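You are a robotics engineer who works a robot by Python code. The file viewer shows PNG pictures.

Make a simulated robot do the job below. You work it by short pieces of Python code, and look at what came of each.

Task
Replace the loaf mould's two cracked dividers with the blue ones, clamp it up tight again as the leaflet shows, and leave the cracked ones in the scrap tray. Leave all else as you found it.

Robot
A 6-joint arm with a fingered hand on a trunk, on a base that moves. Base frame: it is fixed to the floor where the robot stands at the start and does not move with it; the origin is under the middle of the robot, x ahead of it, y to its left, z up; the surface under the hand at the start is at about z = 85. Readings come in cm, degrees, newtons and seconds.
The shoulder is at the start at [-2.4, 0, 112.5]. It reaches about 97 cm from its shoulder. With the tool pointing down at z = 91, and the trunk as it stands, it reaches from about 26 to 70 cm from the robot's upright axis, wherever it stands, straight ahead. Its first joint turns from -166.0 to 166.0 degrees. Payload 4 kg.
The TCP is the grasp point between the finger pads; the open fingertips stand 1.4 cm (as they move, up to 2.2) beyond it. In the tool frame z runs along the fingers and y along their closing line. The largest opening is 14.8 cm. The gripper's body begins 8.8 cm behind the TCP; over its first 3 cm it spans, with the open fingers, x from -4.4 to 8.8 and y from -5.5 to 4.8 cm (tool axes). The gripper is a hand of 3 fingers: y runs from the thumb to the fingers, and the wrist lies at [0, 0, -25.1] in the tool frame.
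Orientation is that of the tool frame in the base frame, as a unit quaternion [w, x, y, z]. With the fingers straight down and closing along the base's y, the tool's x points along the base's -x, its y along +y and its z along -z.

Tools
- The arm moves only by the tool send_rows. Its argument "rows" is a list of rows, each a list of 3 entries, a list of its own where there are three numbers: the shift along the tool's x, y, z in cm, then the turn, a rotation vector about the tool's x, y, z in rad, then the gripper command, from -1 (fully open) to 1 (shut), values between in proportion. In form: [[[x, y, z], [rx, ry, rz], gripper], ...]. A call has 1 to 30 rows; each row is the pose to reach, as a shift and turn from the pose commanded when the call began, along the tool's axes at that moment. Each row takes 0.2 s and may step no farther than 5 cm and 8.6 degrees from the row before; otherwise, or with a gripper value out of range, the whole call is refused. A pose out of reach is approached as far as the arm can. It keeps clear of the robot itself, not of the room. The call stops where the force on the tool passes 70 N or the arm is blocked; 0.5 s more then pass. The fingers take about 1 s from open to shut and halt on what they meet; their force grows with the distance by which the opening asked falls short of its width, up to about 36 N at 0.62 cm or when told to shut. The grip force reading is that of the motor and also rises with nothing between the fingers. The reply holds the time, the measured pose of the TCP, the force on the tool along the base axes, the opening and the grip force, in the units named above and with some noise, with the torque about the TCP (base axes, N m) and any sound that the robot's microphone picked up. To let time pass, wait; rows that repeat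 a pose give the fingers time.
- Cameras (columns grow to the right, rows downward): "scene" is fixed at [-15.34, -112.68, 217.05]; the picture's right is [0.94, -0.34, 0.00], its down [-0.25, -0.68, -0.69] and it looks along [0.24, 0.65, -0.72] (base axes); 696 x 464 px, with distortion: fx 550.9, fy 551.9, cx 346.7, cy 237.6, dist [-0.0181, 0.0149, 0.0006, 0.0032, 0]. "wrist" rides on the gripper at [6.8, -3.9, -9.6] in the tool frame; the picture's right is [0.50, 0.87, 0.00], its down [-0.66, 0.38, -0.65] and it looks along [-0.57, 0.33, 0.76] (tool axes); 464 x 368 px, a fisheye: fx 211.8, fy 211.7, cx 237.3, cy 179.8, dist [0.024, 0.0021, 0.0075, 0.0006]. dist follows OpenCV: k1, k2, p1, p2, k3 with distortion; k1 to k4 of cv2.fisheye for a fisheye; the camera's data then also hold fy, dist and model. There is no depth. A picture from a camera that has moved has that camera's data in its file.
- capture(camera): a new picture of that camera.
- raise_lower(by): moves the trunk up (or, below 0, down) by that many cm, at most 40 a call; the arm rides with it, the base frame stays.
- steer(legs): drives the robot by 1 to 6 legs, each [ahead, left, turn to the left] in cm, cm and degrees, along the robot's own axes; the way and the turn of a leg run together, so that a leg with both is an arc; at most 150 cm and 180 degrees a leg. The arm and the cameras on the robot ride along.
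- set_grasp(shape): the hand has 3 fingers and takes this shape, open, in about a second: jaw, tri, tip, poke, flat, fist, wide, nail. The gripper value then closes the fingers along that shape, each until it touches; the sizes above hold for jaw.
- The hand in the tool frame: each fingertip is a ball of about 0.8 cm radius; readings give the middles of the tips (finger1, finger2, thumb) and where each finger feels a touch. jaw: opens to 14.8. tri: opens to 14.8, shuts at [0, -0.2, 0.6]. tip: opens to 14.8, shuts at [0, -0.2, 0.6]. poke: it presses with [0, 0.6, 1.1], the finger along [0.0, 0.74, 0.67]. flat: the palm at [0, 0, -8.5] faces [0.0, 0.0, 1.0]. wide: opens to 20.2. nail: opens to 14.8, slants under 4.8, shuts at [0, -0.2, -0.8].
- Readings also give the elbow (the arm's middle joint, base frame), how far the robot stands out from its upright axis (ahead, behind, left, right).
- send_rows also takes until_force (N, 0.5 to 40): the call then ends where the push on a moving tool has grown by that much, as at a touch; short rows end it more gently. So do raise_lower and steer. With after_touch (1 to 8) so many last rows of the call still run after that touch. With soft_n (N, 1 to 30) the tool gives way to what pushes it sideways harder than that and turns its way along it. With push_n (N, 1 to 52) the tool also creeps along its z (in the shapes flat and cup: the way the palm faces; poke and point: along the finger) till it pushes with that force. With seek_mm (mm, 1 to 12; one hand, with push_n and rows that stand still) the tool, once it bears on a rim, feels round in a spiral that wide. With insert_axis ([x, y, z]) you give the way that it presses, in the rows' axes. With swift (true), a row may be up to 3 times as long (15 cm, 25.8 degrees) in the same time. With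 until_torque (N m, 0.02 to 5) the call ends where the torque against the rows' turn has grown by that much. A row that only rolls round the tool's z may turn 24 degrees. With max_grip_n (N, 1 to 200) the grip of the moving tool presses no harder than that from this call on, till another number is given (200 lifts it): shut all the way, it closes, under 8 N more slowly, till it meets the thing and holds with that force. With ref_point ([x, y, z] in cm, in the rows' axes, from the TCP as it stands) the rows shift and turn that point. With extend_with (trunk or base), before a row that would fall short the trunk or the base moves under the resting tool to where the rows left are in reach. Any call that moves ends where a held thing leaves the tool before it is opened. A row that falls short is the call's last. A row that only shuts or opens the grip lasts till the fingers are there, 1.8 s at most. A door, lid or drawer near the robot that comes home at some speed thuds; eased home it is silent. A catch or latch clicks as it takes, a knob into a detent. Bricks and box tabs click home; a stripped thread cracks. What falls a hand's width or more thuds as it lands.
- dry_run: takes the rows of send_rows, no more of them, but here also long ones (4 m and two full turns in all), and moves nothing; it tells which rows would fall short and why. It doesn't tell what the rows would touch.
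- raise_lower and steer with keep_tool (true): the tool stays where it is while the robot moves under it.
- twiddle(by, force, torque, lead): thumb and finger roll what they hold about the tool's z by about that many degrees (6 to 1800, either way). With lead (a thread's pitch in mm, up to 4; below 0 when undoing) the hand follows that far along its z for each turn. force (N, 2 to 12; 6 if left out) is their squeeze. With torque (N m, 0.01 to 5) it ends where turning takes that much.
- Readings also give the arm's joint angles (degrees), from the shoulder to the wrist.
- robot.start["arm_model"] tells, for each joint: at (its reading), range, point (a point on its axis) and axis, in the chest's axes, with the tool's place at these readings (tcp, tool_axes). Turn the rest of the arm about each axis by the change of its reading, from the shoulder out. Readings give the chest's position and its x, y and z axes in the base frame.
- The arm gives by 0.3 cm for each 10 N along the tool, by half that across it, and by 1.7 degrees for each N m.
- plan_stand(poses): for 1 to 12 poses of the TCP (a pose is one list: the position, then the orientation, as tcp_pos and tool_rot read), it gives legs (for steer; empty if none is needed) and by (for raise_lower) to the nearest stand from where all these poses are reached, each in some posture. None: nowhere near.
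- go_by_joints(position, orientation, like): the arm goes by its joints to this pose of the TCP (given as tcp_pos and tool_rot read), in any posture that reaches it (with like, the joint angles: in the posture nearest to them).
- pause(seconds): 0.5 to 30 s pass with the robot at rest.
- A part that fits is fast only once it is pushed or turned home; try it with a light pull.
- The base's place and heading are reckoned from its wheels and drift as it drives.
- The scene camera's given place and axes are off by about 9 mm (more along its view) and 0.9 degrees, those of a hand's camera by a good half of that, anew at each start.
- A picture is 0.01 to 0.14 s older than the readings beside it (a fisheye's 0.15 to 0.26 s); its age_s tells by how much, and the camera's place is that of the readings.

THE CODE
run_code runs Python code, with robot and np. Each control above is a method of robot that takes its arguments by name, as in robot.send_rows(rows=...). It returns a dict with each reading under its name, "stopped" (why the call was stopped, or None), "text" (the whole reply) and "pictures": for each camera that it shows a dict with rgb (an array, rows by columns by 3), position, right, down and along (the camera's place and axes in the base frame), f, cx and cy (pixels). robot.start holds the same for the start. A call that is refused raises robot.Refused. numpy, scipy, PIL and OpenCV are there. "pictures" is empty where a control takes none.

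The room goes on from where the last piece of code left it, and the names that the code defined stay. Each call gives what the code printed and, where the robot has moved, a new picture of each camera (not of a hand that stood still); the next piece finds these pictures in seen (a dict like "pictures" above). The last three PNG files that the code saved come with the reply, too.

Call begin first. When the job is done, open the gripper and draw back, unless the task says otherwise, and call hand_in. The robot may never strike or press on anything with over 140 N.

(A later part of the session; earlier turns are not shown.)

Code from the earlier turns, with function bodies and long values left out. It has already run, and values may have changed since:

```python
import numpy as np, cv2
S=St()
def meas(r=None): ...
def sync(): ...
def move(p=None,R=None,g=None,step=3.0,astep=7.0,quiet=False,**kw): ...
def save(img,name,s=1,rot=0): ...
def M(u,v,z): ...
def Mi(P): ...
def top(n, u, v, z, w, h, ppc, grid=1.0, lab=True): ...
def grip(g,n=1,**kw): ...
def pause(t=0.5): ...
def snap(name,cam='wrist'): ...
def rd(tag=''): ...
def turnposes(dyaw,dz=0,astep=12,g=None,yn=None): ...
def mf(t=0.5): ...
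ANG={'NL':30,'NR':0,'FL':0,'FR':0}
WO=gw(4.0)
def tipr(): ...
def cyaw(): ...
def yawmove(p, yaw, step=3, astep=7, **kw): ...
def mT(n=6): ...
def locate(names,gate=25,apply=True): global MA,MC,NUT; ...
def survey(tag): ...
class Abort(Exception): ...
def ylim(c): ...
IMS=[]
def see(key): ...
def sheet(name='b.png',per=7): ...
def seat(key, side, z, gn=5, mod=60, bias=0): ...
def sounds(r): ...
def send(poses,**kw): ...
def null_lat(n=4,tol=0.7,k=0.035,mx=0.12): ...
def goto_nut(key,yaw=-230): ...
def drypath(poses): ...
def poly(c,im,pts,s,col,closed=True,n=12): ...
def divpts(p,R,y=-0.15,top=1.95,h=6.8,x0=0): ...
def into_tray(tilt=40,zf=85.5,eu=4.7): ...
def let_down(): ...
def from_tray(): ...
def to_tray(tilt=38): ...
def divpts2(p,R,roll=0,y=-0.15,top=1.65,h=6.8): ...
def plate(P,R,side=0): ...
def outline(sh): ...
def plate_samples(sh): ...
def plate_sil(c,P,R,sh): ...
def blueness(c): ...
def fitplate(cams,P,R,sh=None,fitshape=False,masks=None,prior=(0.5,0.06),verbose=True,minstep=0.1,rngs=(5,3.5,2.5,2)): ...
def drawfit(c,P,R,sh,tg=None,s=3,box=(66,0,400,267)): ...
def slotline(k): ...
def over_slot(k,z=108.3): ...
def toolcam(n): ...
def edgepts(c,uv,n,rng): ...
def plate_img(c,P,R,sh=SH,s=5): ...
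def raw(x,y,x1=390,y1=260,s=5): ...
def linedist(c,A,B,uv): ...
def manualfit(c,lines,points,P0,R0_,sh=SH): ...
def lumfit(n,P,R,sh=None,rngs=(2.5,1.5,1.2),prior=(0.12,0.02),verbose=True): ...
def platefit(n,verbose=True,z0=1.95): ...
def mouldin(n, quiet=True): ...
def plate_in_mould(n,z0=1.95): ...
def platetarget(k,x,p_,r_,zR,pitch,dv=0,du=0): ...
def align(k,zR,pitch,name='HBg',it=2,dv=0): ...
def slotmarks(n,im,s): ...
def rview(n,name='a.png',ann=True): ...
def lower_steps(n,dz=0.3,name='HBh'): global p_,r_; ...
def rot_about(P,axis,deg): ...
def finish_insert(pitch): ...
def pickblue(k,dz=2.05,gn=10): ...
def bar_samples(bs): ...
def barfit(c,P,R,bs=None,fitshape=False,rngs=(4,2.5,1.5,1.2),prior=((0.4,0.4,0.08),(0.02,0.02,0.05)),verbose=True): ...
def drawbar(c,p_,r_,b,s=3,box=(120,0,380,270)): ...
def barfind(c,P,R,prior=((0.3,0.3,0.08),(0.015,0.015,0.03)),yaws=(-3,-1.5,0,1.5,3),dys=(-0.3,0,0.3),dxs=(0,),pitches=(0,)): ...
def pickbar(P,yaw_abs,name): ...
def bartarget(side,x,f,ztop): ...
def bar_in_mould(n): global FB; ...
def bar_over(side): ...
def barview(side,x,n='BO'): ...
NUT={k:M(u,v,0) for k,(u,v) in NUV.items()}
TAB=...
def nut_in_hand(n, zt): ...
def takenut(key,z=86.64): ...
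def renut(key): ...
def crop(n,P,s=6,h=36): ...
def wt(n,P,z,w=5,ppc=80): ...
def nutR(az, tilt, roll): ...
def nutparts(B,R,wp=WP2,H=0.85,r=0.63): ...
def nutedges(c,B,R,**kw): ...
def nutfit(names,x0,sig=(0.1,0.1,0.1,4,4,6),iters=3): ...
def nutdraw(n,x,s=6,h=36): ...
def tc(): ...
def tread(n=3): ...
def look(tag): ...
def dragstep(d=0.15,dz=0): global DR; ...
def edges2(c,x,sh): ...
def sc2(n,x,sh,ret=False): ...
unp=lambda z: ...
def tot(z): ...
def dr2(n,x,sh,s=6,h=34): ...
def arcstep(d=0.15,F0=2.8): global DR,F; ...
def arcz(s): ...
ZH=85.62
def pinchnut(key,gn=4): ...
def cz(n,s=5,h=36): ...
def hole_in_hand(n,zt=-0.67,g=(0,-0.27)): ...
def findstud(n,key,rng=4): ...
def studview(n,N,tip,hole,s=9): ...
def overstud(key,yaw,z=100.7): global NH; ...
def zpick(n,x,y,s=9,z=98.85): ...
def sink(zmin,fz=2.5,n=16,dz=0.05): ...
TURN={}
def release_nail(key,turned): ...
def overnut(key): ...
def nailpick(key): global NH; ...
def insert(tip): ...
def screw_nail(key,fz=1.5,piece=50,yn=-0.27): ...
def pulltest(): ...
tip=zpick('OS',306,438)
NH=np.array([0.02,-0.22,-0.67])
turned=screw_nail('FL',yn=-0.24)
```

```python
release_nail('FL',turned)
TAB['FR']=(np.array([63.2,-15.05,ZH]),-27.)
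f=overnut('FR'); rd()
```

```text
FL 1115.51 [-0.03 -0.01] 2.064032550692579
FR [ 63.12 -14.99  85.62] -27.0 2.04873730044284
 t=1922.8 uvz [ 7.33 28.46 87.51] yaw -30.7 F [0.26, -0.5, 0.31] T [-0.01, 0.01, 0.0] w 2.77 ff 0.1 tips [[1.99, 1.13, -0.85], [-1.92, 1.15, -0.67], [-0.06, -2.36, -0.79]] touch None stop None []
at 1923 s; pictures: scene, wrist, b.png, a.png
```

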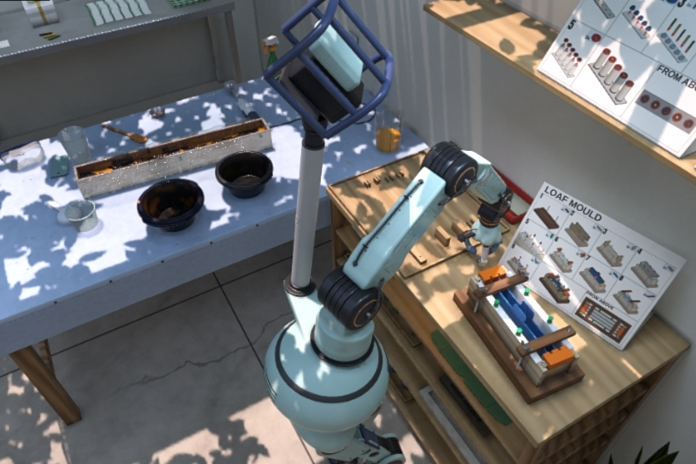

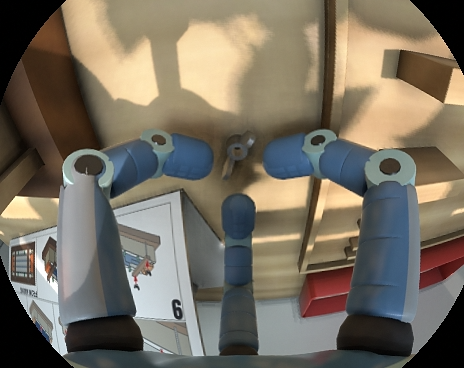

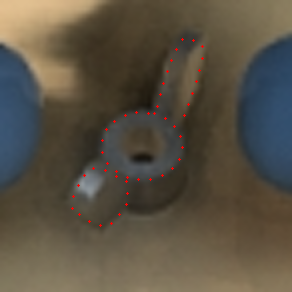

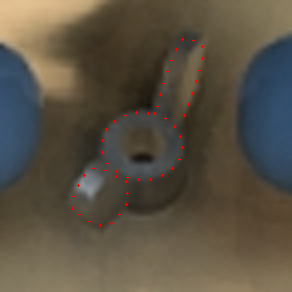

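```python
nailpick('FR')
```

```text
touch t=1928.9 uvz [ 7.03 28.5  85.08] yaw -30.5 F [0.03, 0.03, 0.41] T [0.02, -0.02, 0.0] w 2.98 ff 0.1 tips [[1.98, 1.21, -0.81], [-2.03, 1.04, -0.86], [-0.06, -2.36, -0.79]] touch None stop None []
grip t=1931.7 uvz [ 7.   28.45 85.03] yaw -30.5 F [0.25, -0.15, 1.8] T [-0.03, 0.03, 0.02] w 1.0 ff 5.2 tips [[0.86, 0.54, -0.84], [-0.99, 0.61, -0.85], [0.03, -1.5, -0.72]] touch [[0.62, 0.16, -0.63], [-0.58, 0.0, -0.8], [-0.04, -0.96, -0.61]] stop None []
up t=1935.5 uvz [ 6.94 28.58 85.35] yaw -30.5 F [0.12, 0.06, -0.19] T [-0.01, -0.02, 0.01] w 0.94 ff 5.0 tips [[0.94, 0.47, -0.83], [-0.99, 0.61, -0.85], [0.03, -1.5, -0.72]] touch [[0.59, 0.14, -0.67], [-0.65, 0.12, -0.7], [0.01, -0.9, -0.7]] stop None []
[ 0.03 -0.22 -0.67] 1.4833596678658034
at 1936 s; pictures: scene, wrist, a.png
```

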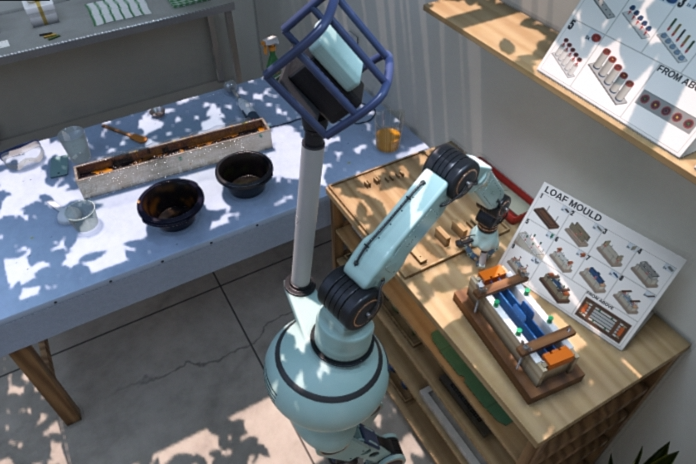

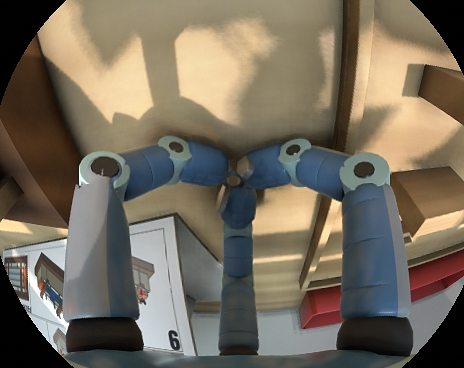

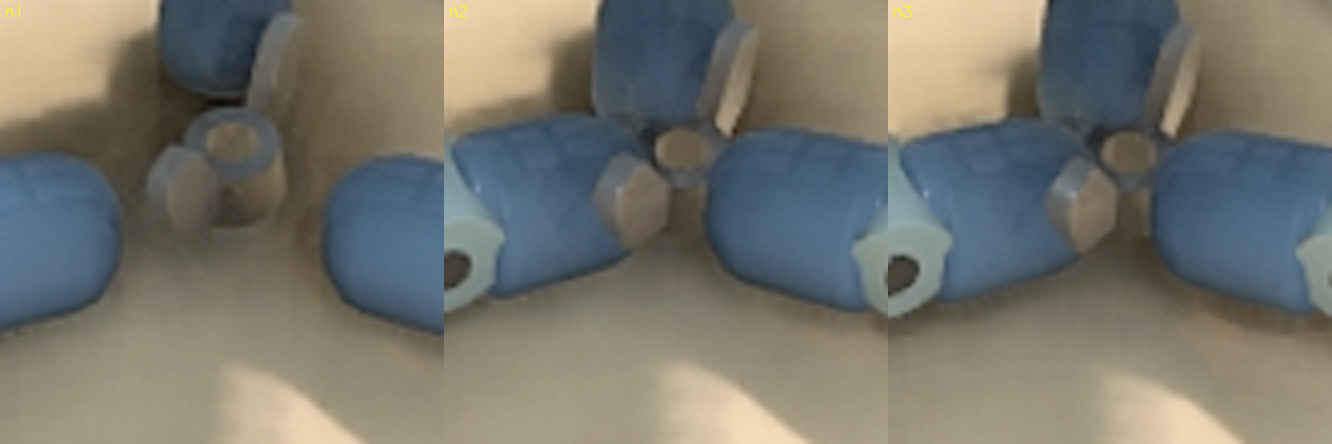

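```python
move(S.p+[0,0,3],step=0.8,quiet=True); move([60,-15.5,103],step=1.5,quiet=True); move([59,-40,103.5],step=1.8,quiet=True)
W,tip,hole=overstud('FR',35); rd()
```

```text
nut in hand [ 0.08 -0.19 -0.67] 0.7047671571233418 nut [  6.86  -9.93 101.59] tip [ 6.87 -9.87 98.85] 1.4965979775406901 hole [ 6.84 -9.75 97.75] 1.3534372390465936
 t=1948.4 uvz [  6.81  -9.73 100.92] yaw 34.9 F [-0.09, 0.2, -0.03] T [-0.01, 0.01, 0.03] w 1.03 ff 4.6 tips [[0.91, 0.5, -0.84], [-1.03, 0.49, -0.84], [0.03, -1.5, -0.72]] touch [[0.65, 0.11, -0.79], [-0.65, 0.09, -0.85], [0.05, -0.82, -0.81]] stop None []
at 1948 s; pictures: scene, wrist, a.png
```

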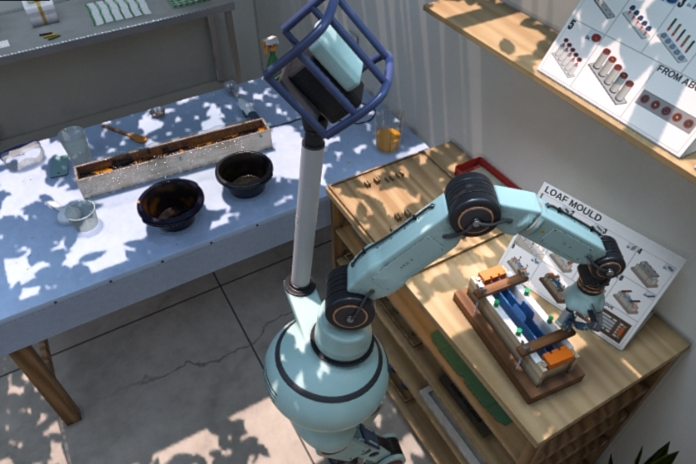

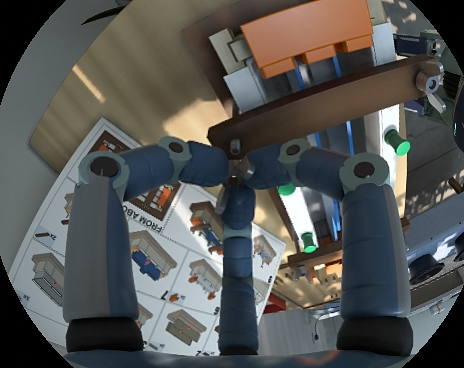

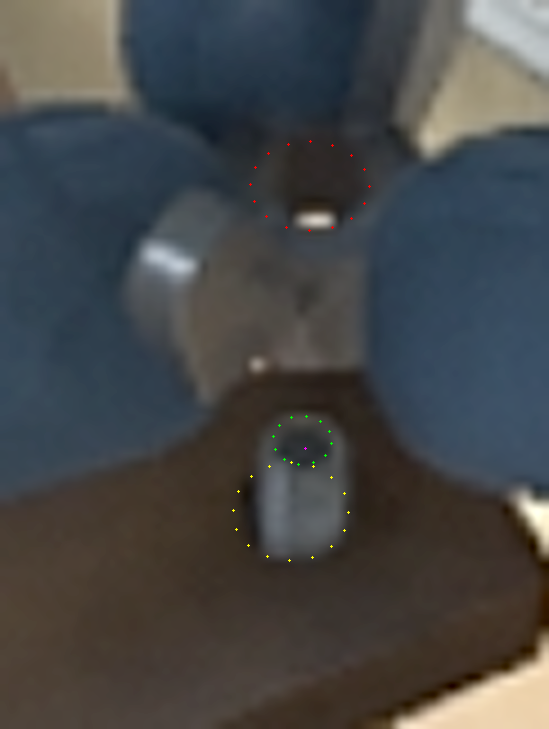

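```python
tip=zpick('OS',303,445); print(Mi(tip)); NH=np.array([0.04,-0.22,-0.67]); F=insert(tip)
if meas()[0][2]<98.62:
    turned=screw_nail('FR',yn=-0.22); F=pulltest(); print(turned)
```

```text
[ 6.86 -9.91 98.85]
shift [-0.05  0.02  0.  ]
z 99.24 cmd 99.30 [-0.07 -0.14  0.18] 1.03 4.7
z 99.20 cmd 99.24 [ 0.14 -0.2  -0.01] 1.03 4.6
z 99.20 cmd 99.18 [ 0.03  0.38 -0.34] 1.03 4.5
z 98.91 cmd 99.12 [ 0.15 -0.07 -0.36] 1.03 4.2
z 98.83 cmd 99.06 [ 0.07  0.21 -0.4 ] 1.03 4.3
z 98.83 cmd 99.00 [-0.08  0.06  0.17] 1.03 4.3
z 98.81 cmd 98.94 [-1.17  0.03  0.59] 0.99 4.4
z 98.70 cmd 98.88 [-0.06 -0.29  0.03] 0.99 4.5
z 98.70 cmd 98.82 [-0.17  0.16 -0.1 ] 0.99 4.8
z 98.68 cmd 98.76 [-0.17 -0.28 -0.07] 1.0 4.0
z 98.68 cmd 98.70 [-0.15 -0.22 -0.25] 1.0 4.1
z 98.49 cmd 98.64 [ 0.16 -0.18 -0.31] 1.0 4.3
z 98.49 cmd 98.58 [-0.24 -0.02  0.14] 1.0 4.5
z 98.40 cmd 98.52 [-0.57  0.25  0.06] 1.0 4.4
z 98.40 cmd 98.46 [-0.52 -0.16 -0.42] 1.0 4.5
z 98.37 cmd 98.40 [-0.24 -0.18  2.02] 1.06 4.6
 t=1964.9 uvz [ 6.67 -9.9  98.37] yaw 34.9 F [-0.03, -0.4, 2.36] T [-0.04, -0.02, 0.01] w 1.04 ff 4.8 tips [[0.94, 0.57, -0.9], [-1.03, 0.49, -0.84], [0.01, -1.45, -0.94]] touch [[0.61, 0.12, -0.74], [-0.75, 0.11, -0.83], [-0.02, -0.92, -0.59]] stop None []
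yaw -15 z 98.28 cmd 98.39 [0.01 0.3  2.74] Tz 0.05 0.05 1.08 [1.04 1.26 1.51] None
yaw -65 z 98.41 cmd 98.40 [0.41 1.42 1.21] Tz 0.06 0.06 1.03 [1.11 1.32 1.51] None
yaw -115 z 98.26 cmd 98.38 [1.77 2.05 2.25] Tz 0.07 0.0 1.07 [0.95 1.2  1.51] None
yaw -165 z 98.20 cmd 98.38 [ 2.53 -1.91  0.64] Tz 0.04 0.04 1.02 [0.95 1.18 1.38] None
yaw -215 z 98.32 cmd 98.35 [-0.6  -3.3   1.34] Tz 0.02 0.03 0.95 [1.04 1.18 1.38] None
yaw -265 z 98.26 cmd 98.33 [-1.2  -2.63  2.22] Tz 0.02 0.05 0.94 [1.04 1.18 1.38] None
pull [-1.43 -0.91 -1.08] 98.27
pull [-0.18 -0.29 -2.69] 98.36
299.99980354273436
at 1986 s; pictures: scene, wrist, a.png
```

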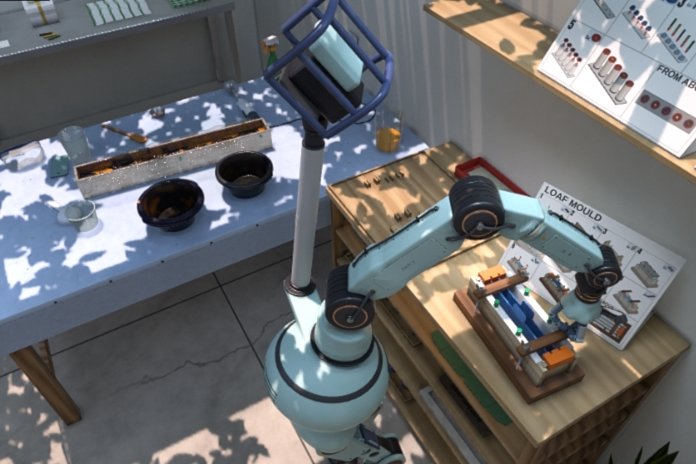

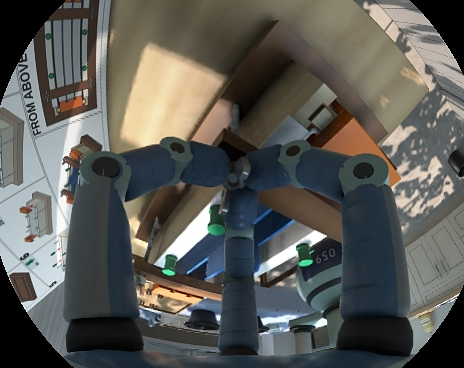

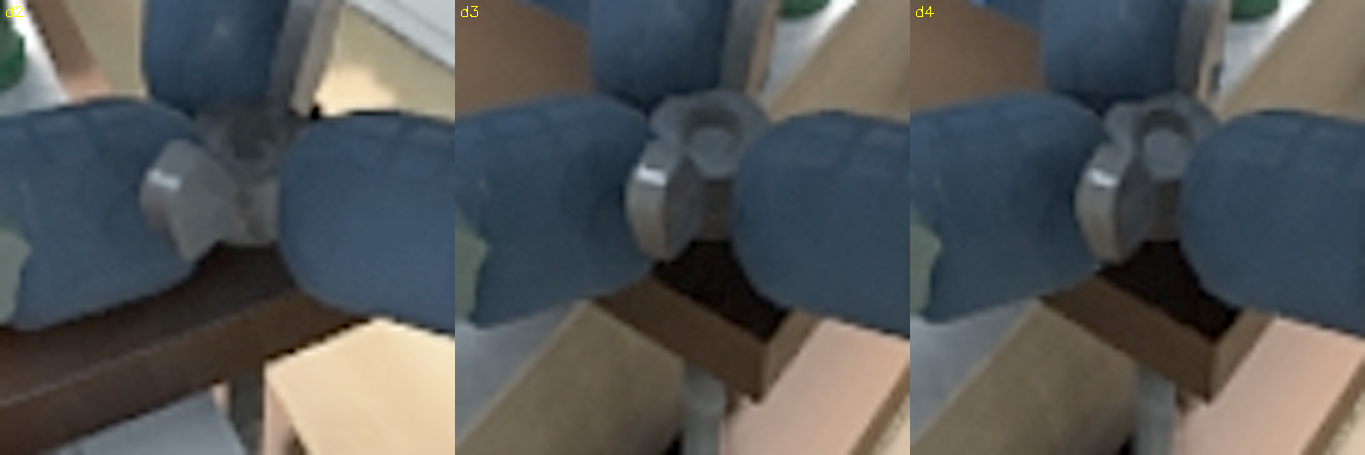

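```python
release_nail('FR',turned)
move(S.p+[0,0,5],quiet=True); yawmove(M(0,0,106),-210)
S.r=robot.set_grasp(shape='tip'); S.g=-1; sync()
nm=survey('S10'); locate(nm,gate=10,apply=False)
ims=[top(n,0,0,98.9,28,20,26) for n in nm]
save(np.vstack([ims[0],ims[2]]),'a.png'); print(ANG,TURN)
```

```text
FR 1094.51 [-0.1   0.09] 2.142475422319751
mould [ 57.78 -43.83   3.44] shift [-0.01  0.   -0.05] n 12 rms 0.79
{'NL': np.float64(1109.51), 'NR': np.float64(1091.51), 'FL': np.float64(1115.51), 'FR': np.float64(1094.51)} {'NL': (np.float64(287.9995185089711), np.float64(1109.51)), 'NR': (np.float64(288.0000027307961), np.float64(1091.51)), 'FL': (np.float64(287.99982559598675), np.float64(1115.51)), 'FR': (np.float64(287.99980354273436), np.float64(1094.51))}
at 2004 s; pictures: scene, wrist, b.png, a.png
```

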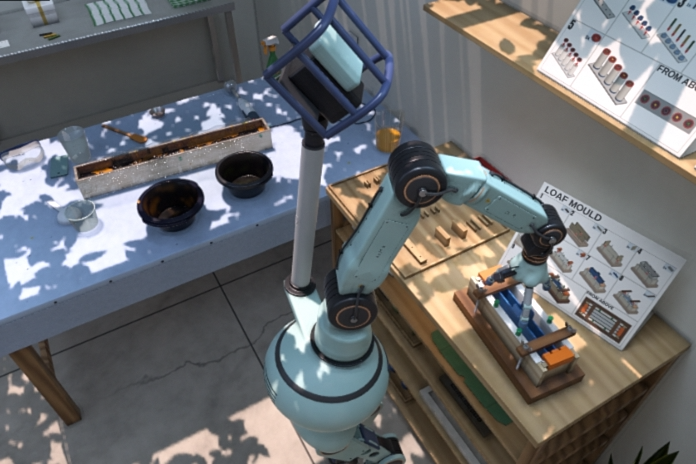

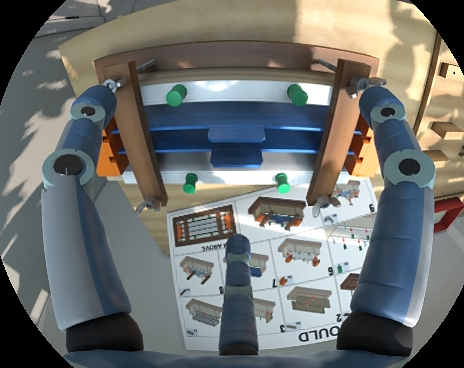

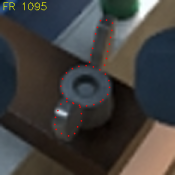

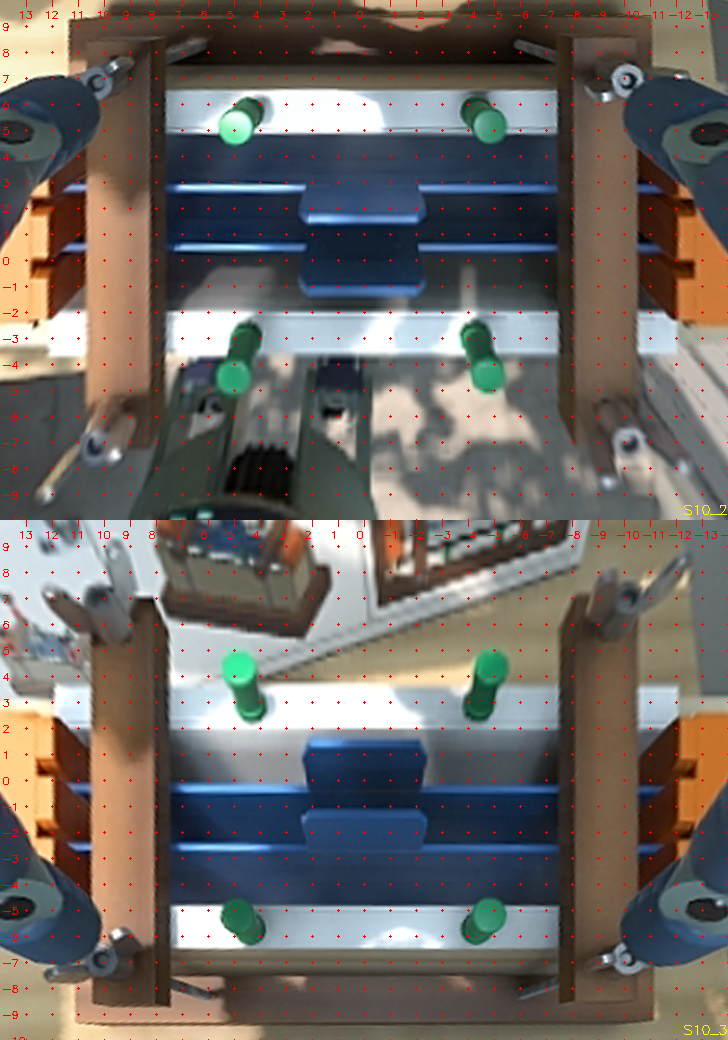

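```python
def doup(key,maxturn=300,gn=5,mod=60,ut=0.12,astep=12,z=99.76):
    lo,hi=ylim(NUT[key]); y0=seat(key,+1,z,gn,mod); a0=ANG[key]; d=min(y0-lo,maxturn)
    T0=mT(2)[2]
    r=send(turnposes(-d,-min(0.05,0.1*d/360),astep),until_torque=ut); Te=r['torque'][2]; F1=mf(); T1=mT(2)[2]; d=y0-cyaw()
    print(key,'from %.0f turned %.0f'%(a0,d),'F',F1,'Tz %.3f -> %.3f %.3f'%(T0,Te,T1),'r',tipr(),(r['stopped'] or '')[:70],sounds(r))
    ANG[key]-=max(d-12,0)
    if np.hypot(*F1[:2])>6.5: grip(WO); raise Abort
    grip(WO); return d,r['stopped']
def rundown(key,target):
    goto_nut(key,ylim(NUT[key])[1]-20)
    try:
        while ANG[key]>target+40:
            d,st=doup(key,maxturn=min(300,ANG[key]-target+12))
            if st and 'torque' in st: break
        move([*S.p[:2],100.35],quiet=True); see(key); print(key,'now',ANG[key])
    finally: sheet()
IMS.clear()
rundown('NL',520)
```

```text
seat NL ang 1110 yaw 60 off [-0.08  0.02] r [1.16 1.36 1.92] F [0.83 1.65 0.04] z 99.74 tz [0.78, 0.49, 0.47]
NL from 1110 turned 300 F [-0.74  1.09 -0.26] Tz -0.020 -> 0.030 0.025 r [1.16 1.17 1.88]  []
  seat NL ang 816 yaw 6 off [-0.05  0.05] r [1.02 1.23 1.37] F [-1.69  1.96  0.12] z 99.75 tz [0.7, 0.54, 0.56]
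NL from 816 turned 257 F [-1.57 -3.85  0.08] Tz 0.000 -> 0.030 0.030 r [1.02 1.23 1.24]  []
  seat NL ang 567 yaw 57 off [-0.02  0.1 ] r [1.01 1.8  1.82] F [-0.01  0.32  0.19] z 99.72 tz [0.6, 0.51, 0.53]
NL from 567 turned 62 F [ 1.04  0.84 -0.02] Tz -0.010 -> 0.050 0.055 r [1.16 1.68 1.67]  []
NL now 506.51
at 2061 s; pictures: scene, wrist, b.png
```

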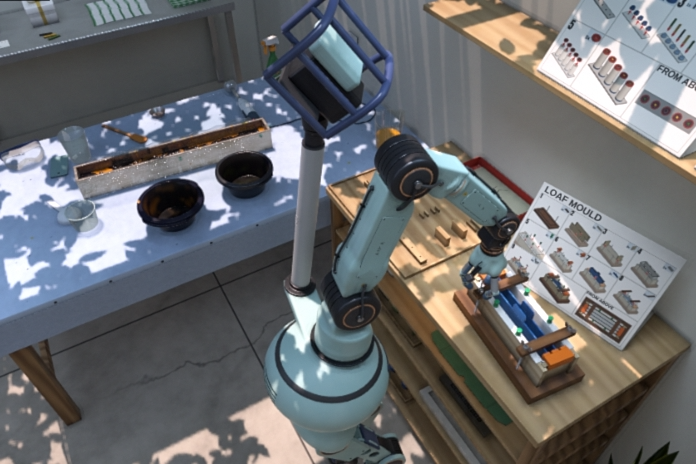

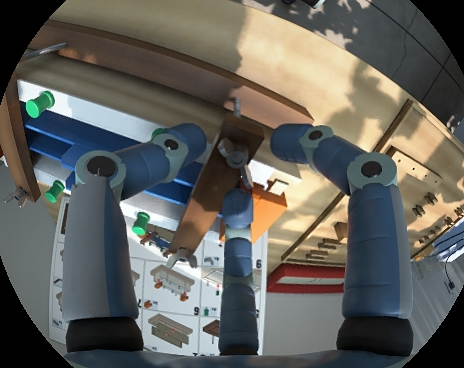

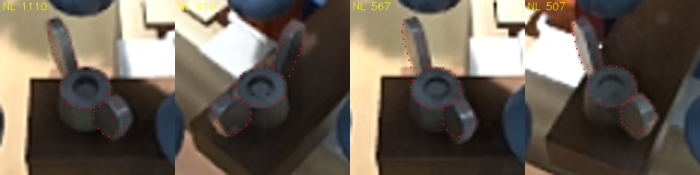

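```python
try:
    d,st=doup('NL',maxturn=300); move([*S.p[:2],100.35],quiet=True); see('NL'); print(ANG)
finally: sheet('a.png')
rundown('FL',260)
```

```text
seat NL ang 504 yaw 54 off [-0.12 -0.13] r [1.1  1.21 1.25] F [-0.27  3.03  0.55] z 100.02 tz [0.44, 0.75, 0.81]
NL from 504 turned 300 F [-2.62  1.09  3.71] Tz 0.010 -> 0.020 0.010 r [0.98 0.96 1.14]  []
{'NL': np.float64(218.51), 'NR': np.float64(1091.51), 'FL': np.float64(1115.51), 'FR': np.float64(1094.51)}
  seat FL ang 1119 yaw 9 off [-0.04  0.1 ] r [1.14 1.27 1.53] F [-2.42 -0.22 -0.04] z 99.69 tz [0.58, 0.55, 0.47]
FL from 1119 turned 260 F [ 0.78 -4.31 -0.07] Tz -0.040 -> 0.020 0.045 r [1.2  1.23 1.52]  []
  seat FL ang 861 yaw 51 off [-0.03 -0.08] r [1.18 1.11 1.24] F [-0.04  2.62  0.33] z 99.79 tz [0.43, 0.65, 0.62]
FL from 861 turned 300 F [-0.92  0.55 -0.25] Tz 0.015 -> 0.050 0.020 r [1.09 1.25 1.2 ]  []
  seat FL ang 573 yaw 63 off [0.01 0.04] r [1.08 1.66 1.82] F [0.9  0.24 0.2 ] z 99.88 tz [0.74, 0.51, 0.41]
FL from 573 turned 300 F [1.39 2.47 0.16] Tz 0.000 -> 0.030 0.020 r [1.06 1.39 1.73]  []
FL now 272.51
at 2144 s; pictures: scene, wrist, a.png, b.png
```

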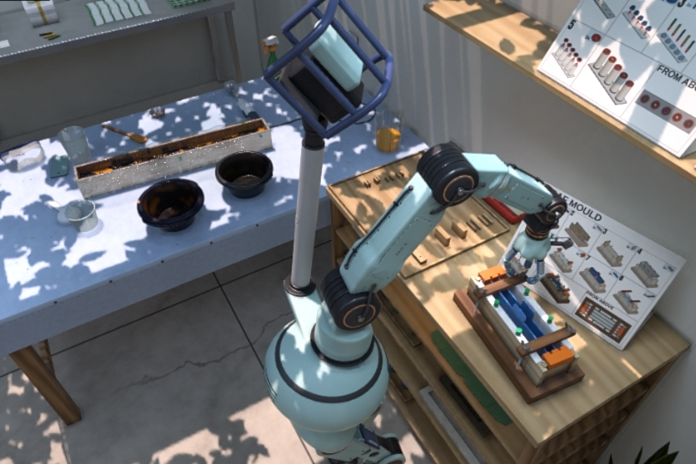

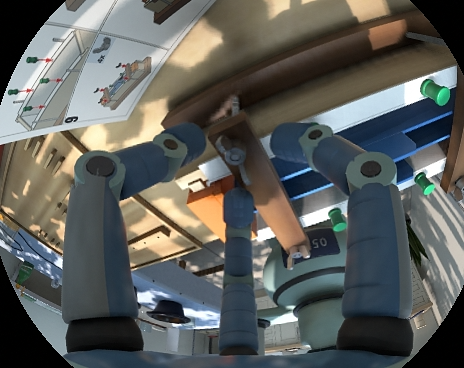

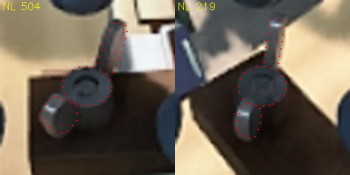

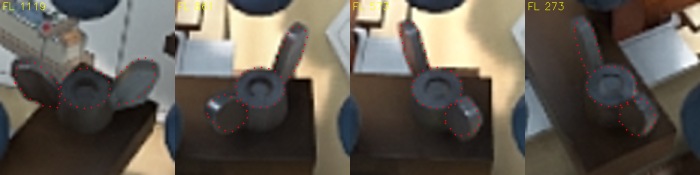

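```python
rundown('FR',240); import shutil
```

```text
seat FR ang 1089 yaw -21 off [-0.11  0.14] r [1.83 1.22 1.64] F [-0.22  0.15  0.11] z 99.59 tz [0.39, 0.58, 0.44]
FR from 1089 turned 251 F [ 0.11 -0.4  -0.16] Tz 0.025 -> 0.010 0.050 r [1.73 1.22 1.28]  []
  seat FR ang 849 yaw 39 off [-0.08  0.11] r [1.12 1.31 1.26] F [-3.03  0.12 -0.07] z 99.77 tz [0.66, 0.51, 0.61]
FR from 849 turned 300 F [-1.14 -4.54 -0.18] Tz -0.020 -> 0.040 0.025 r [1.08 1.35 1.25]  []
  seat FR ang 552 yaw -18 off [-0.06  0.36] r [1.5  1.23 1.86] F [ 0.   -0.14  0.1 ] z 99.55 tz [0.52, 0.71, 0.5]
   [stop] stopped in row 22: the held thing left the tool; the commanded pose is now the measured one [0.03, 0.01, -0.07] [-0.5, -1.2, -0.4]
FR from 552 turned 228 F [-0.28 -1.33 -0.07] Tz -0.015 -> -0.070 -0.005 r [1.5  1.17 1.66] stopped in row 22: the held thing left the tool; the commanded pose is []
  seat FR ang 324 yaw -6 off [-0.14  0.22] r [1.18 1.06 1.49] F [2.45 0.65 0.43] z 99.69 tz [0.67, 0.72, 0.52]
FR from 324 turned 108 F [-1.25 -3.85  0.13] Tz 0.000 -> 0.030 0.035 r [1.18 1.01 1.49]  []
FR now 221.51
at 2224 s; pictures: scene, wrist, b.png
```

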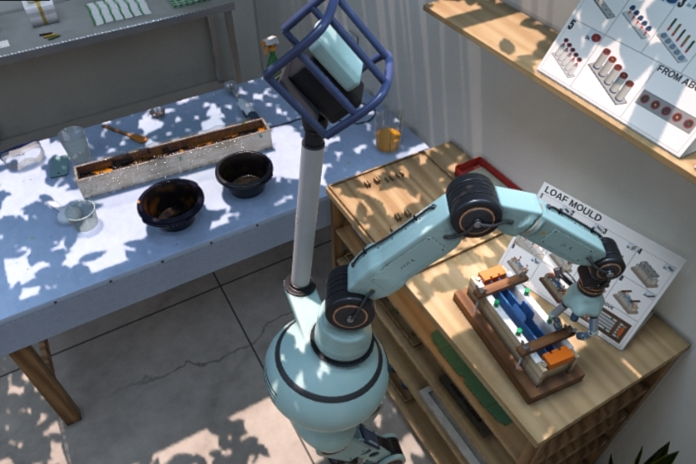

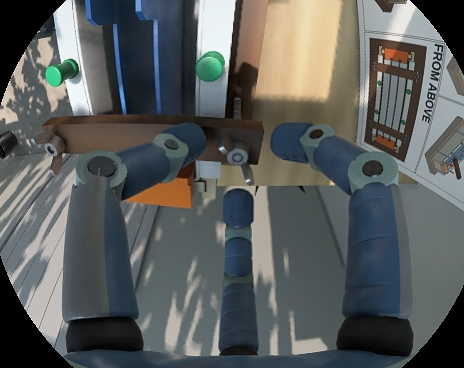

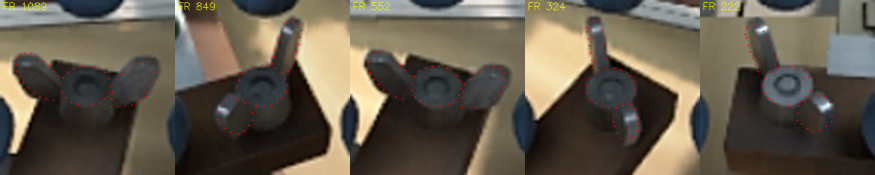

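```python
rundown('NR',240); print(ANG)
```

```text
seat NR ang 1089 yaw -21 off [-0.06 -0.01] r [1.31 1.25 1.55] F [-1.6  -0.33  0.15] z 99.86 tz [0.48, 0.62, 0.63]
NR from 1089 turned 258 F [-0.05 -3.69 -0.2 ] Tz 0.025 -> 0.030 0.040 r [1.34 1.22 1.4 ]  []
  seat NR ang 834 yaw 24 off [-0.1   0.14] r [1.22 1.1  1.42] F [1.06 1.99 0.67] z 99.64 tz [0.52, 0.65, 0.62]
NR from 834 turned 300 F [-3.19 -1.89 -0.36] Tz 0.000 -> 0.030 0.045 r [1.14 1.   1.42]  []
  seat NR ang 546 yaw -24 off [0.09 0.21] r [1.02 1.33 1.21] F [-1.57  1.87  0.31] z 99.94 tz [0.8, 0.87, 0.65]
NR from 546 turned 255 F [ 3.19 -2.24  4.46] Tz 0.000 -> 0.030 0.030 r [1.   1.01 0.93]  []
  seat NR ang 297 yaw 27 off [0.01 0.11] r [1.05 1.5  1.24] F [-1.27 -1.3  -0.07] z 99.67 tz [0.62, 0.49, 0.63]
NR from 297 turned 75 F [-1.16  3.74  0.05] Tz 0.000 -> 0.020 0.020 r [1.23 1.51 1.16]  []
NR now 230.51
{'NL': np.float64(218.51), 'NR': np.float64(230.51), 'FL': np.float64(272.51), 'FR': np.float64(221.51)}
at 2300 s; pictures: scene, wrist, b.png
```

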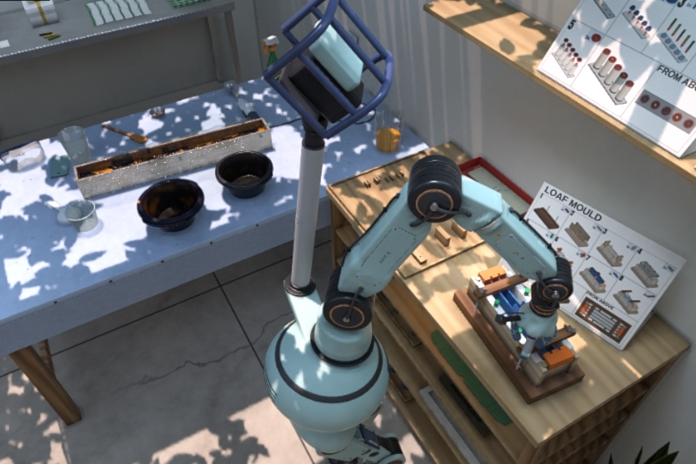

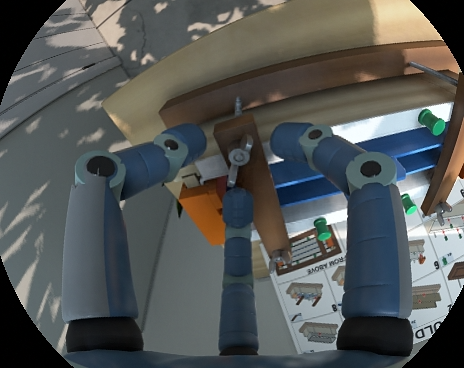

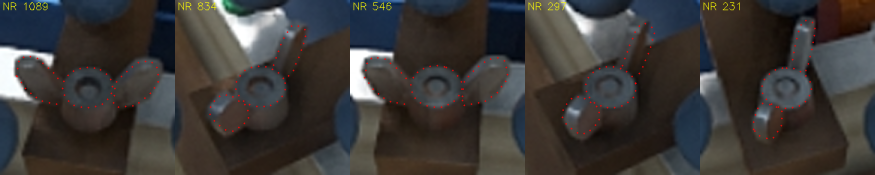

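```python
def snug(key,Tmax=0.075,piece=15,gn=5,maxturn=300,mod=180,z=99.74):
    lo,hi=ylim(NUT[key]); y0=seat(key,+1,z,gn,mod); a0=ANG[key]
    zz=meas()[0][2]
    null_lat(3,tol=1.0); T0=mT(4)[2]; log=[]; hit=False
    while cyaw()-lo>5 and y0-cyaw()<maxturn:
        r=send(turnposes(-min(piece,cyaw()-lo),0,5),until_torque=0.2); F=mf(); T=np.mean([S.r['torque'][2]]+[pause()['torque'][2] for i in range(2)])
        if T>Tmax-0.02: T=(3*T+5*mT(5)[2])/8
        log.append('%.0f:%.3f(%.1f,%.1f)%s'%(a0-(y0-cyaw()),T,np.hypot(*F[:2]),F[2],'!' if r['stopped'] else ''))
        if sounds(r): print(sounds(r))
        if T>Tmax: hit=True; break
        if r['stopped'] and 'torque' in r['stopped']: hit=True; break
        if np.hypot(*F[:2])>1.5:
            d=F[:2]*0.03; d*=min(1,0.1/np.linalg.norm(d)); move(S.p+np.r_[d,0],quiet=True)
    print(key,'T0 %.3f'%T0,' '.join(log),'r',tipr()); snap('sn'); d=y0-cyaw()
    ANG[key]-=max(d-(25 if hit else 12),0); grip(WO); move([*S.p[:2],100.35],quiet=True); see(key); print(key,'hand at %.0f nut at %.0f'%(a0-d,ANG[key]))
    return hit
try:
    hit=snug('NR')
    if not hit: hit=snug('NR')
finally: sheet(); save(cz('sn',7,45),'a.png')
```

```text
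seat NR ang 231 yaw -39 off [0.05 0.13] r [1.23 1.13 1.32] F [2.81 0.32 0.08] z 99.79 tz [0.61, 0.65, 0.71]
NR T0 -0.003 216:0.030(0.2,0.6) 201:0.027(0.8,3.0) 186:0.033(2.4,2.0) 171:0.033(0.8,1.3) 156:0.020(1.2,1.0) 141:0.043(2.8,1.7) 126:0.020(1.0,2.6) 111:0.040(1.4,0.7) 96:0.047(2.5,2.1) 81:0.053(2.8,1.7) 66:0.043(0.9,2.4) 51:0.037(2.7,3.1) 36:0.017(1.1,2.1) 21:0.027(2.0,1.6) 6:0.043(1.0,2.9) -9:0.040(2.6,3.0) r [0.95 1.1  1.31]
NR hand at -9 nut at 9
  seat NR ang 9 yaw -81 off [0.1  0.22] r [1.19 1.17 1.38] F [ 2.2  -1.95  0.53] z 99.63 tz [0.57, 0.68, 0.86]
NR T0 0.003 -6:0.037(0.5,0.5) -21:0.027(0.8,0.9) -36:0.030(2.0,0.5) -51:0.066(2.1,2.4) -66:0.057(1.1,2.6) -81:0.047(2.1,2.6) -96:0.058(0.9,3.3) -111:0.060(1.0,2.9) -126:0.078(1.4,2.9) r [0.95 0.95 1.2 ]
NR hand at -126 nut at -105
at 2409 s; pictures: scene, wrist, b.png, a.png
```

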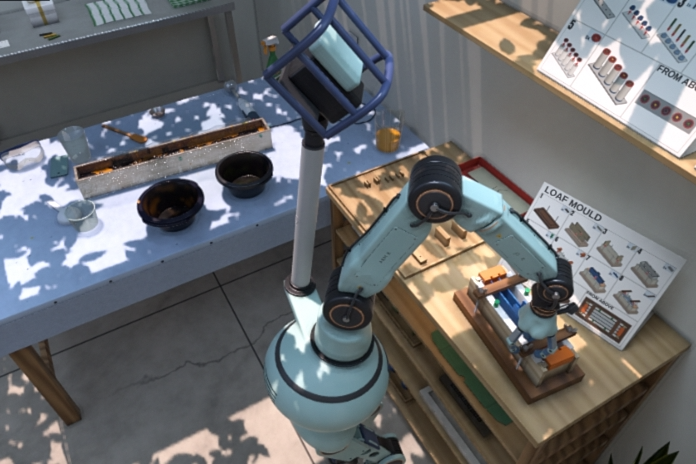

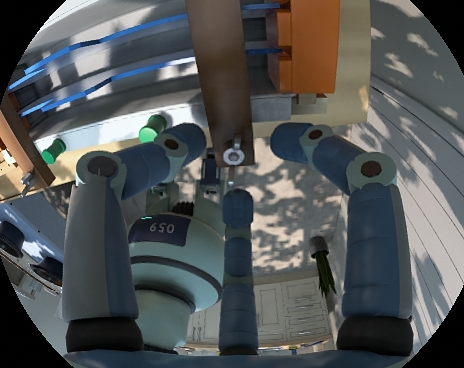

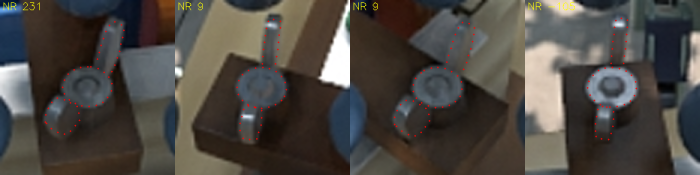

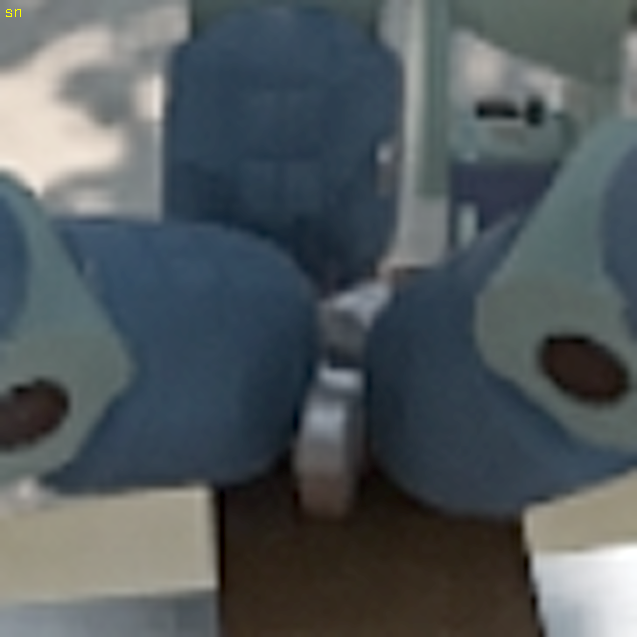

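```python
def seatnut(key,to=30):
    goto_nut(key,ylim(NUT[key])[1]-20)
    try:
        doup(key,maxturn=ANG[key]-to+12)
        hit=snug(key)
        if not hit: hit=snug(key)
    finally: sheet(); save(cz('sn',7,45),'a.png')
seatnut('FR')
```

```text
seat FR ang 219 yaw 9 off [-0.09  0.07] r [0.92 1.2  1.28] F [-2.64  0.08  0.04] z 99.87 tz [0.75, 0.76, 0.62]
FR from 219 turned 204 F [ 4.83 -1.68  2.8 ] Tz 0.015 -> 0.050 0.025 r [1.02 1.14 1.24]  []
  seat FR ang 15 yaw -75 off [-0.05  0.18] r [1.14 1.2  1.35] F [ 1.37 -0.41  0.68] z 99.8 tz [0.6, 0.83, 0.85]
FR T0 -0.023 -0:0.046(0.3,0.5) -15:0.030(0.6,1.4) -30:0.044(1.4,3.3) -45:0.062(1.7,2.6) -60:0.053(1.3,3.1) -75:0.064(1.2,2.4) -90:0.090(3.0,2.7) r [1.03 1.17 1.2 ]
FR hand at -90 nut at -69
at 2482 s; pictures: scene, wrist, b.png, a.png
```

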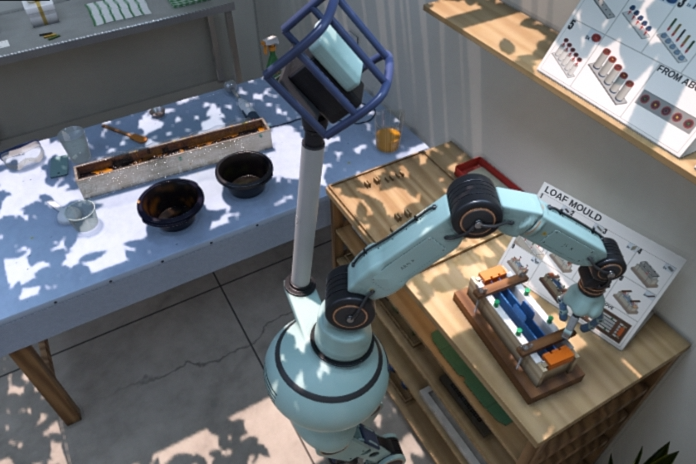

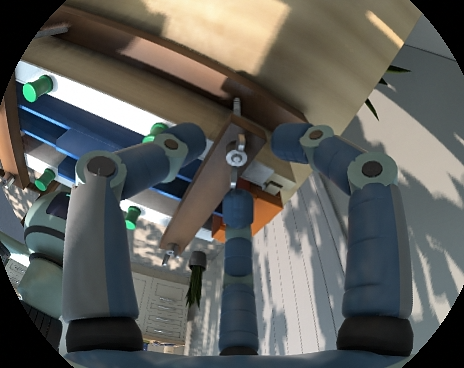

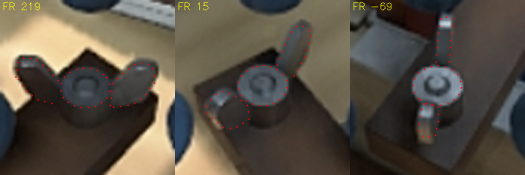

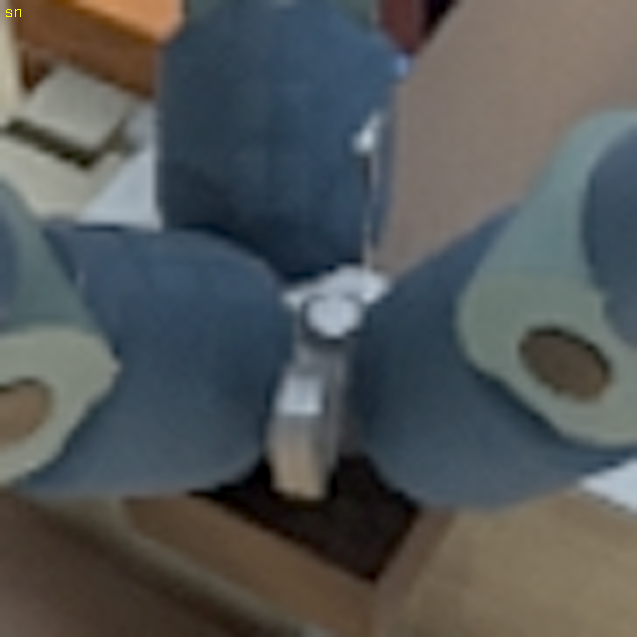

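```python
seatnut('NL')
```

```text
seat NL ang 222 yaw 12 off [0.09 0.1 ] r [0.97 1.3  1.12] F [-1.94 -4.06  0.3 ] z 99.73 tz [0.74, 0.87, 0.76]
NL from 222 turned 201 F [3.34 3.64 2.29] Tz -0.025 -> 0.070 0.020 r [1.14 0.98 0.97]  []
  seat NL ang 30 yaw -60 off [0.   0.03] r [0.95 1.15 1.16] F [0.69 2.65 0.37] z 99.87 tz [0.74, 0.62, 0.86]
NL T0 -0.035 15:0.017(1.5,5.1) -0:0.027(2.7,5.7) -15:0.053(2.4,5.3) -30:0.050(3.8,4.8) -45:0.049(3.9,4.9) -60:0.023(2.2,5.2) -75:0.047(4.2,4.5) -90:0.040(3.3,5.6) -105:0.074(3.5,5.5) -120:0.081(2.5,5.5) r [0.46 0.99 0.93]
see? [-0.02 -0.02] 1.042751785820757
Traceback (most recent call last):
  File "code167", line 1, in <module>
    seatnut('NL')
    ~~~~~~~^^^^^^
  File "code166", line 5, in seatnut
    hit=snug(key)
  File "code165", line 15, in snug
    ANG[key]-=max(d-(25 if hit else 12),0); grip(WO); move([*S.p[:2],100.35],quiet=True); see(key); print(key,'hand at %.0f nut at %.0f'%(a0-d,ANG[key]))
                                                                                          ~~~^^^^^
  File "code46", line 13, in see
    if np.linalg.norm(off)>0.45 or f['conf']<1.08: print('see?',off,f['conf']); raise Abort
                                                                                ^^^^^^^^^^^
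Abort
at 2558 s; pictures: scene, wrist, b.png, a.png
```

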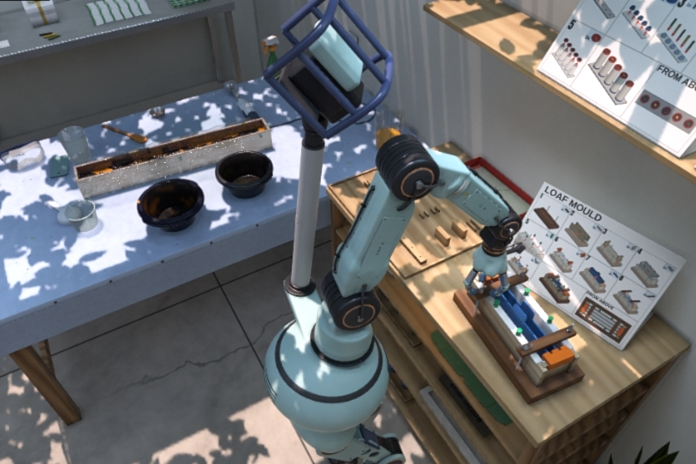

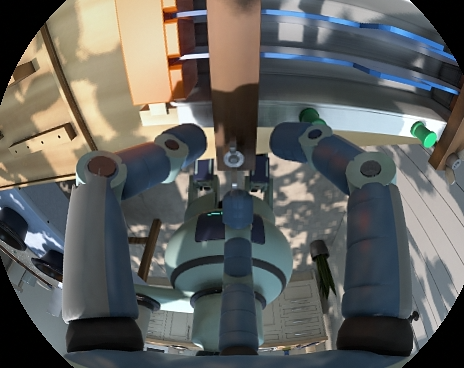

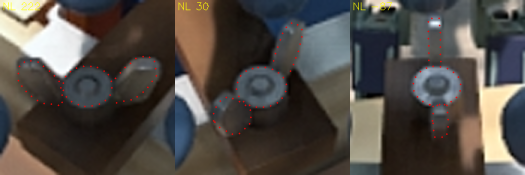

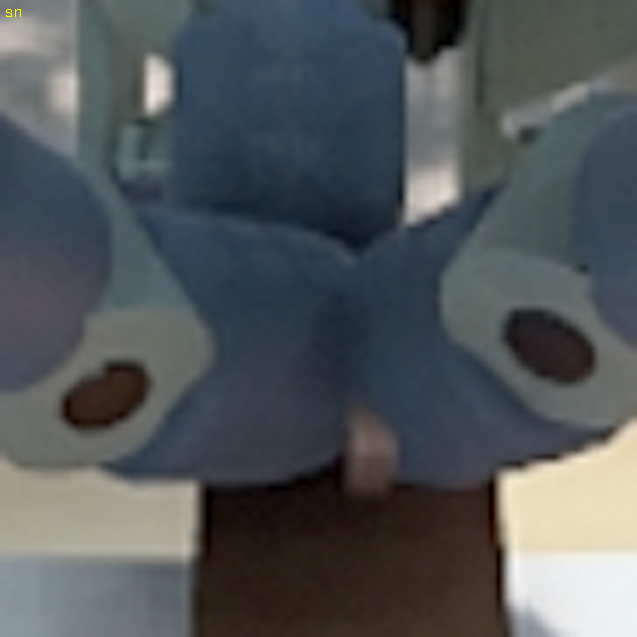

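```python
seatnut('FL'); print(ANG)
```

```text
seat FL ang 273 yaw 63 off [0.   0.05] r [1.43 1.15 1.39] F [ 0.48 -1.11  0.23] z 99.84 tz [0.48, 0.75, 0.65]
FL from 273 turned 255 F [2.38 2.36 2.04] Tz -0.025 -> 0.040 0.025 r [1.48 1.02 1.16]  []
  seat FL ang 27 yaw -63 off [-0.16  0.06] r [0.94 1.14 1.24] F [0.92 2.45 0.42] z 99.76 tz [0.7, 0.69, 0.95]
FL T0 -0.013 12:0.050(2.2,5.6) -3:0.048(2.8,4.6) -18:0.033(2.7,5.1) -33:0.060(2.4,5.4) -48:0.027(1.8,5.5) -63:0.064(3.0,5.5) -78:0.047(3.1,5.7) -93:0.082(3.0,5.2) r [0.51 0.98 0.82]
FL hand at -93 nut at -63
{'NL': np.float64(-87.49), 'NR': np.float64(-105.49), 'FL': np.float64(-63.49000000000001), 'FR': np.float64(-69.49000000000001)}
at 2633 s; pictures: scene, wrist, b.png, a.png
```

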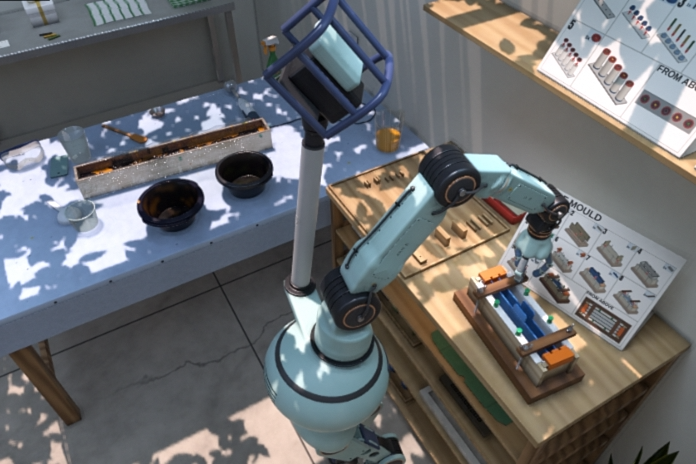

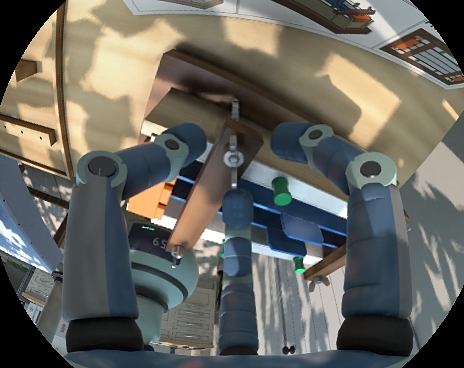

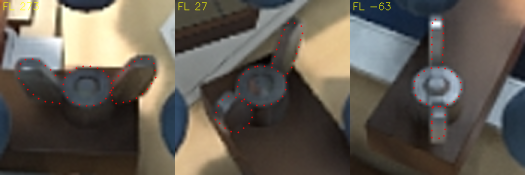

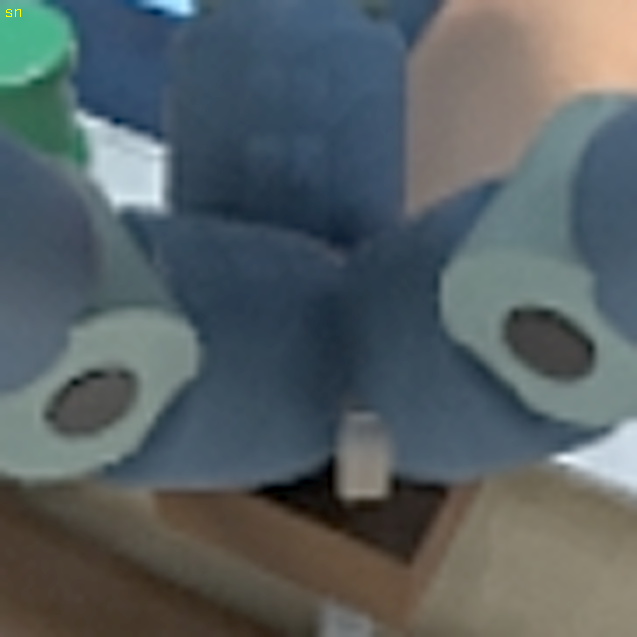

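```python
try:
    hit=snug('FL',Tmax=0.13,piece=8,gn=8,maxturn=72,z=99.70)
finally: sheet(); save(cz('sn',7,45),'a.png')
```

```text
seat FL ang -63 yaw 27 off [-0.13  0.03] r [1.   0.98 1.25] F [0.55 2.84 1.09] z 99.73 tz [0.68, 0.67, 0.74]
FL T0 0.010 -71:0.053(0.8,1.9) -79:0.060(0.4,3.1) -87:0.060(0.6,2.6) -95:0.073(0.9,2.8) -103:0.100(0.6,2.4) -111:0.063(2.8,2.8) -119:0.110(0.8,3.3) -127:0.100(0.8,2.9) -135:0.159(2.7,3.1) r [0.88 0.97 1.37]
FL hand at -135 nut at -102
at 2674 s; pictures: scene, wrist, b.png, a.png
```

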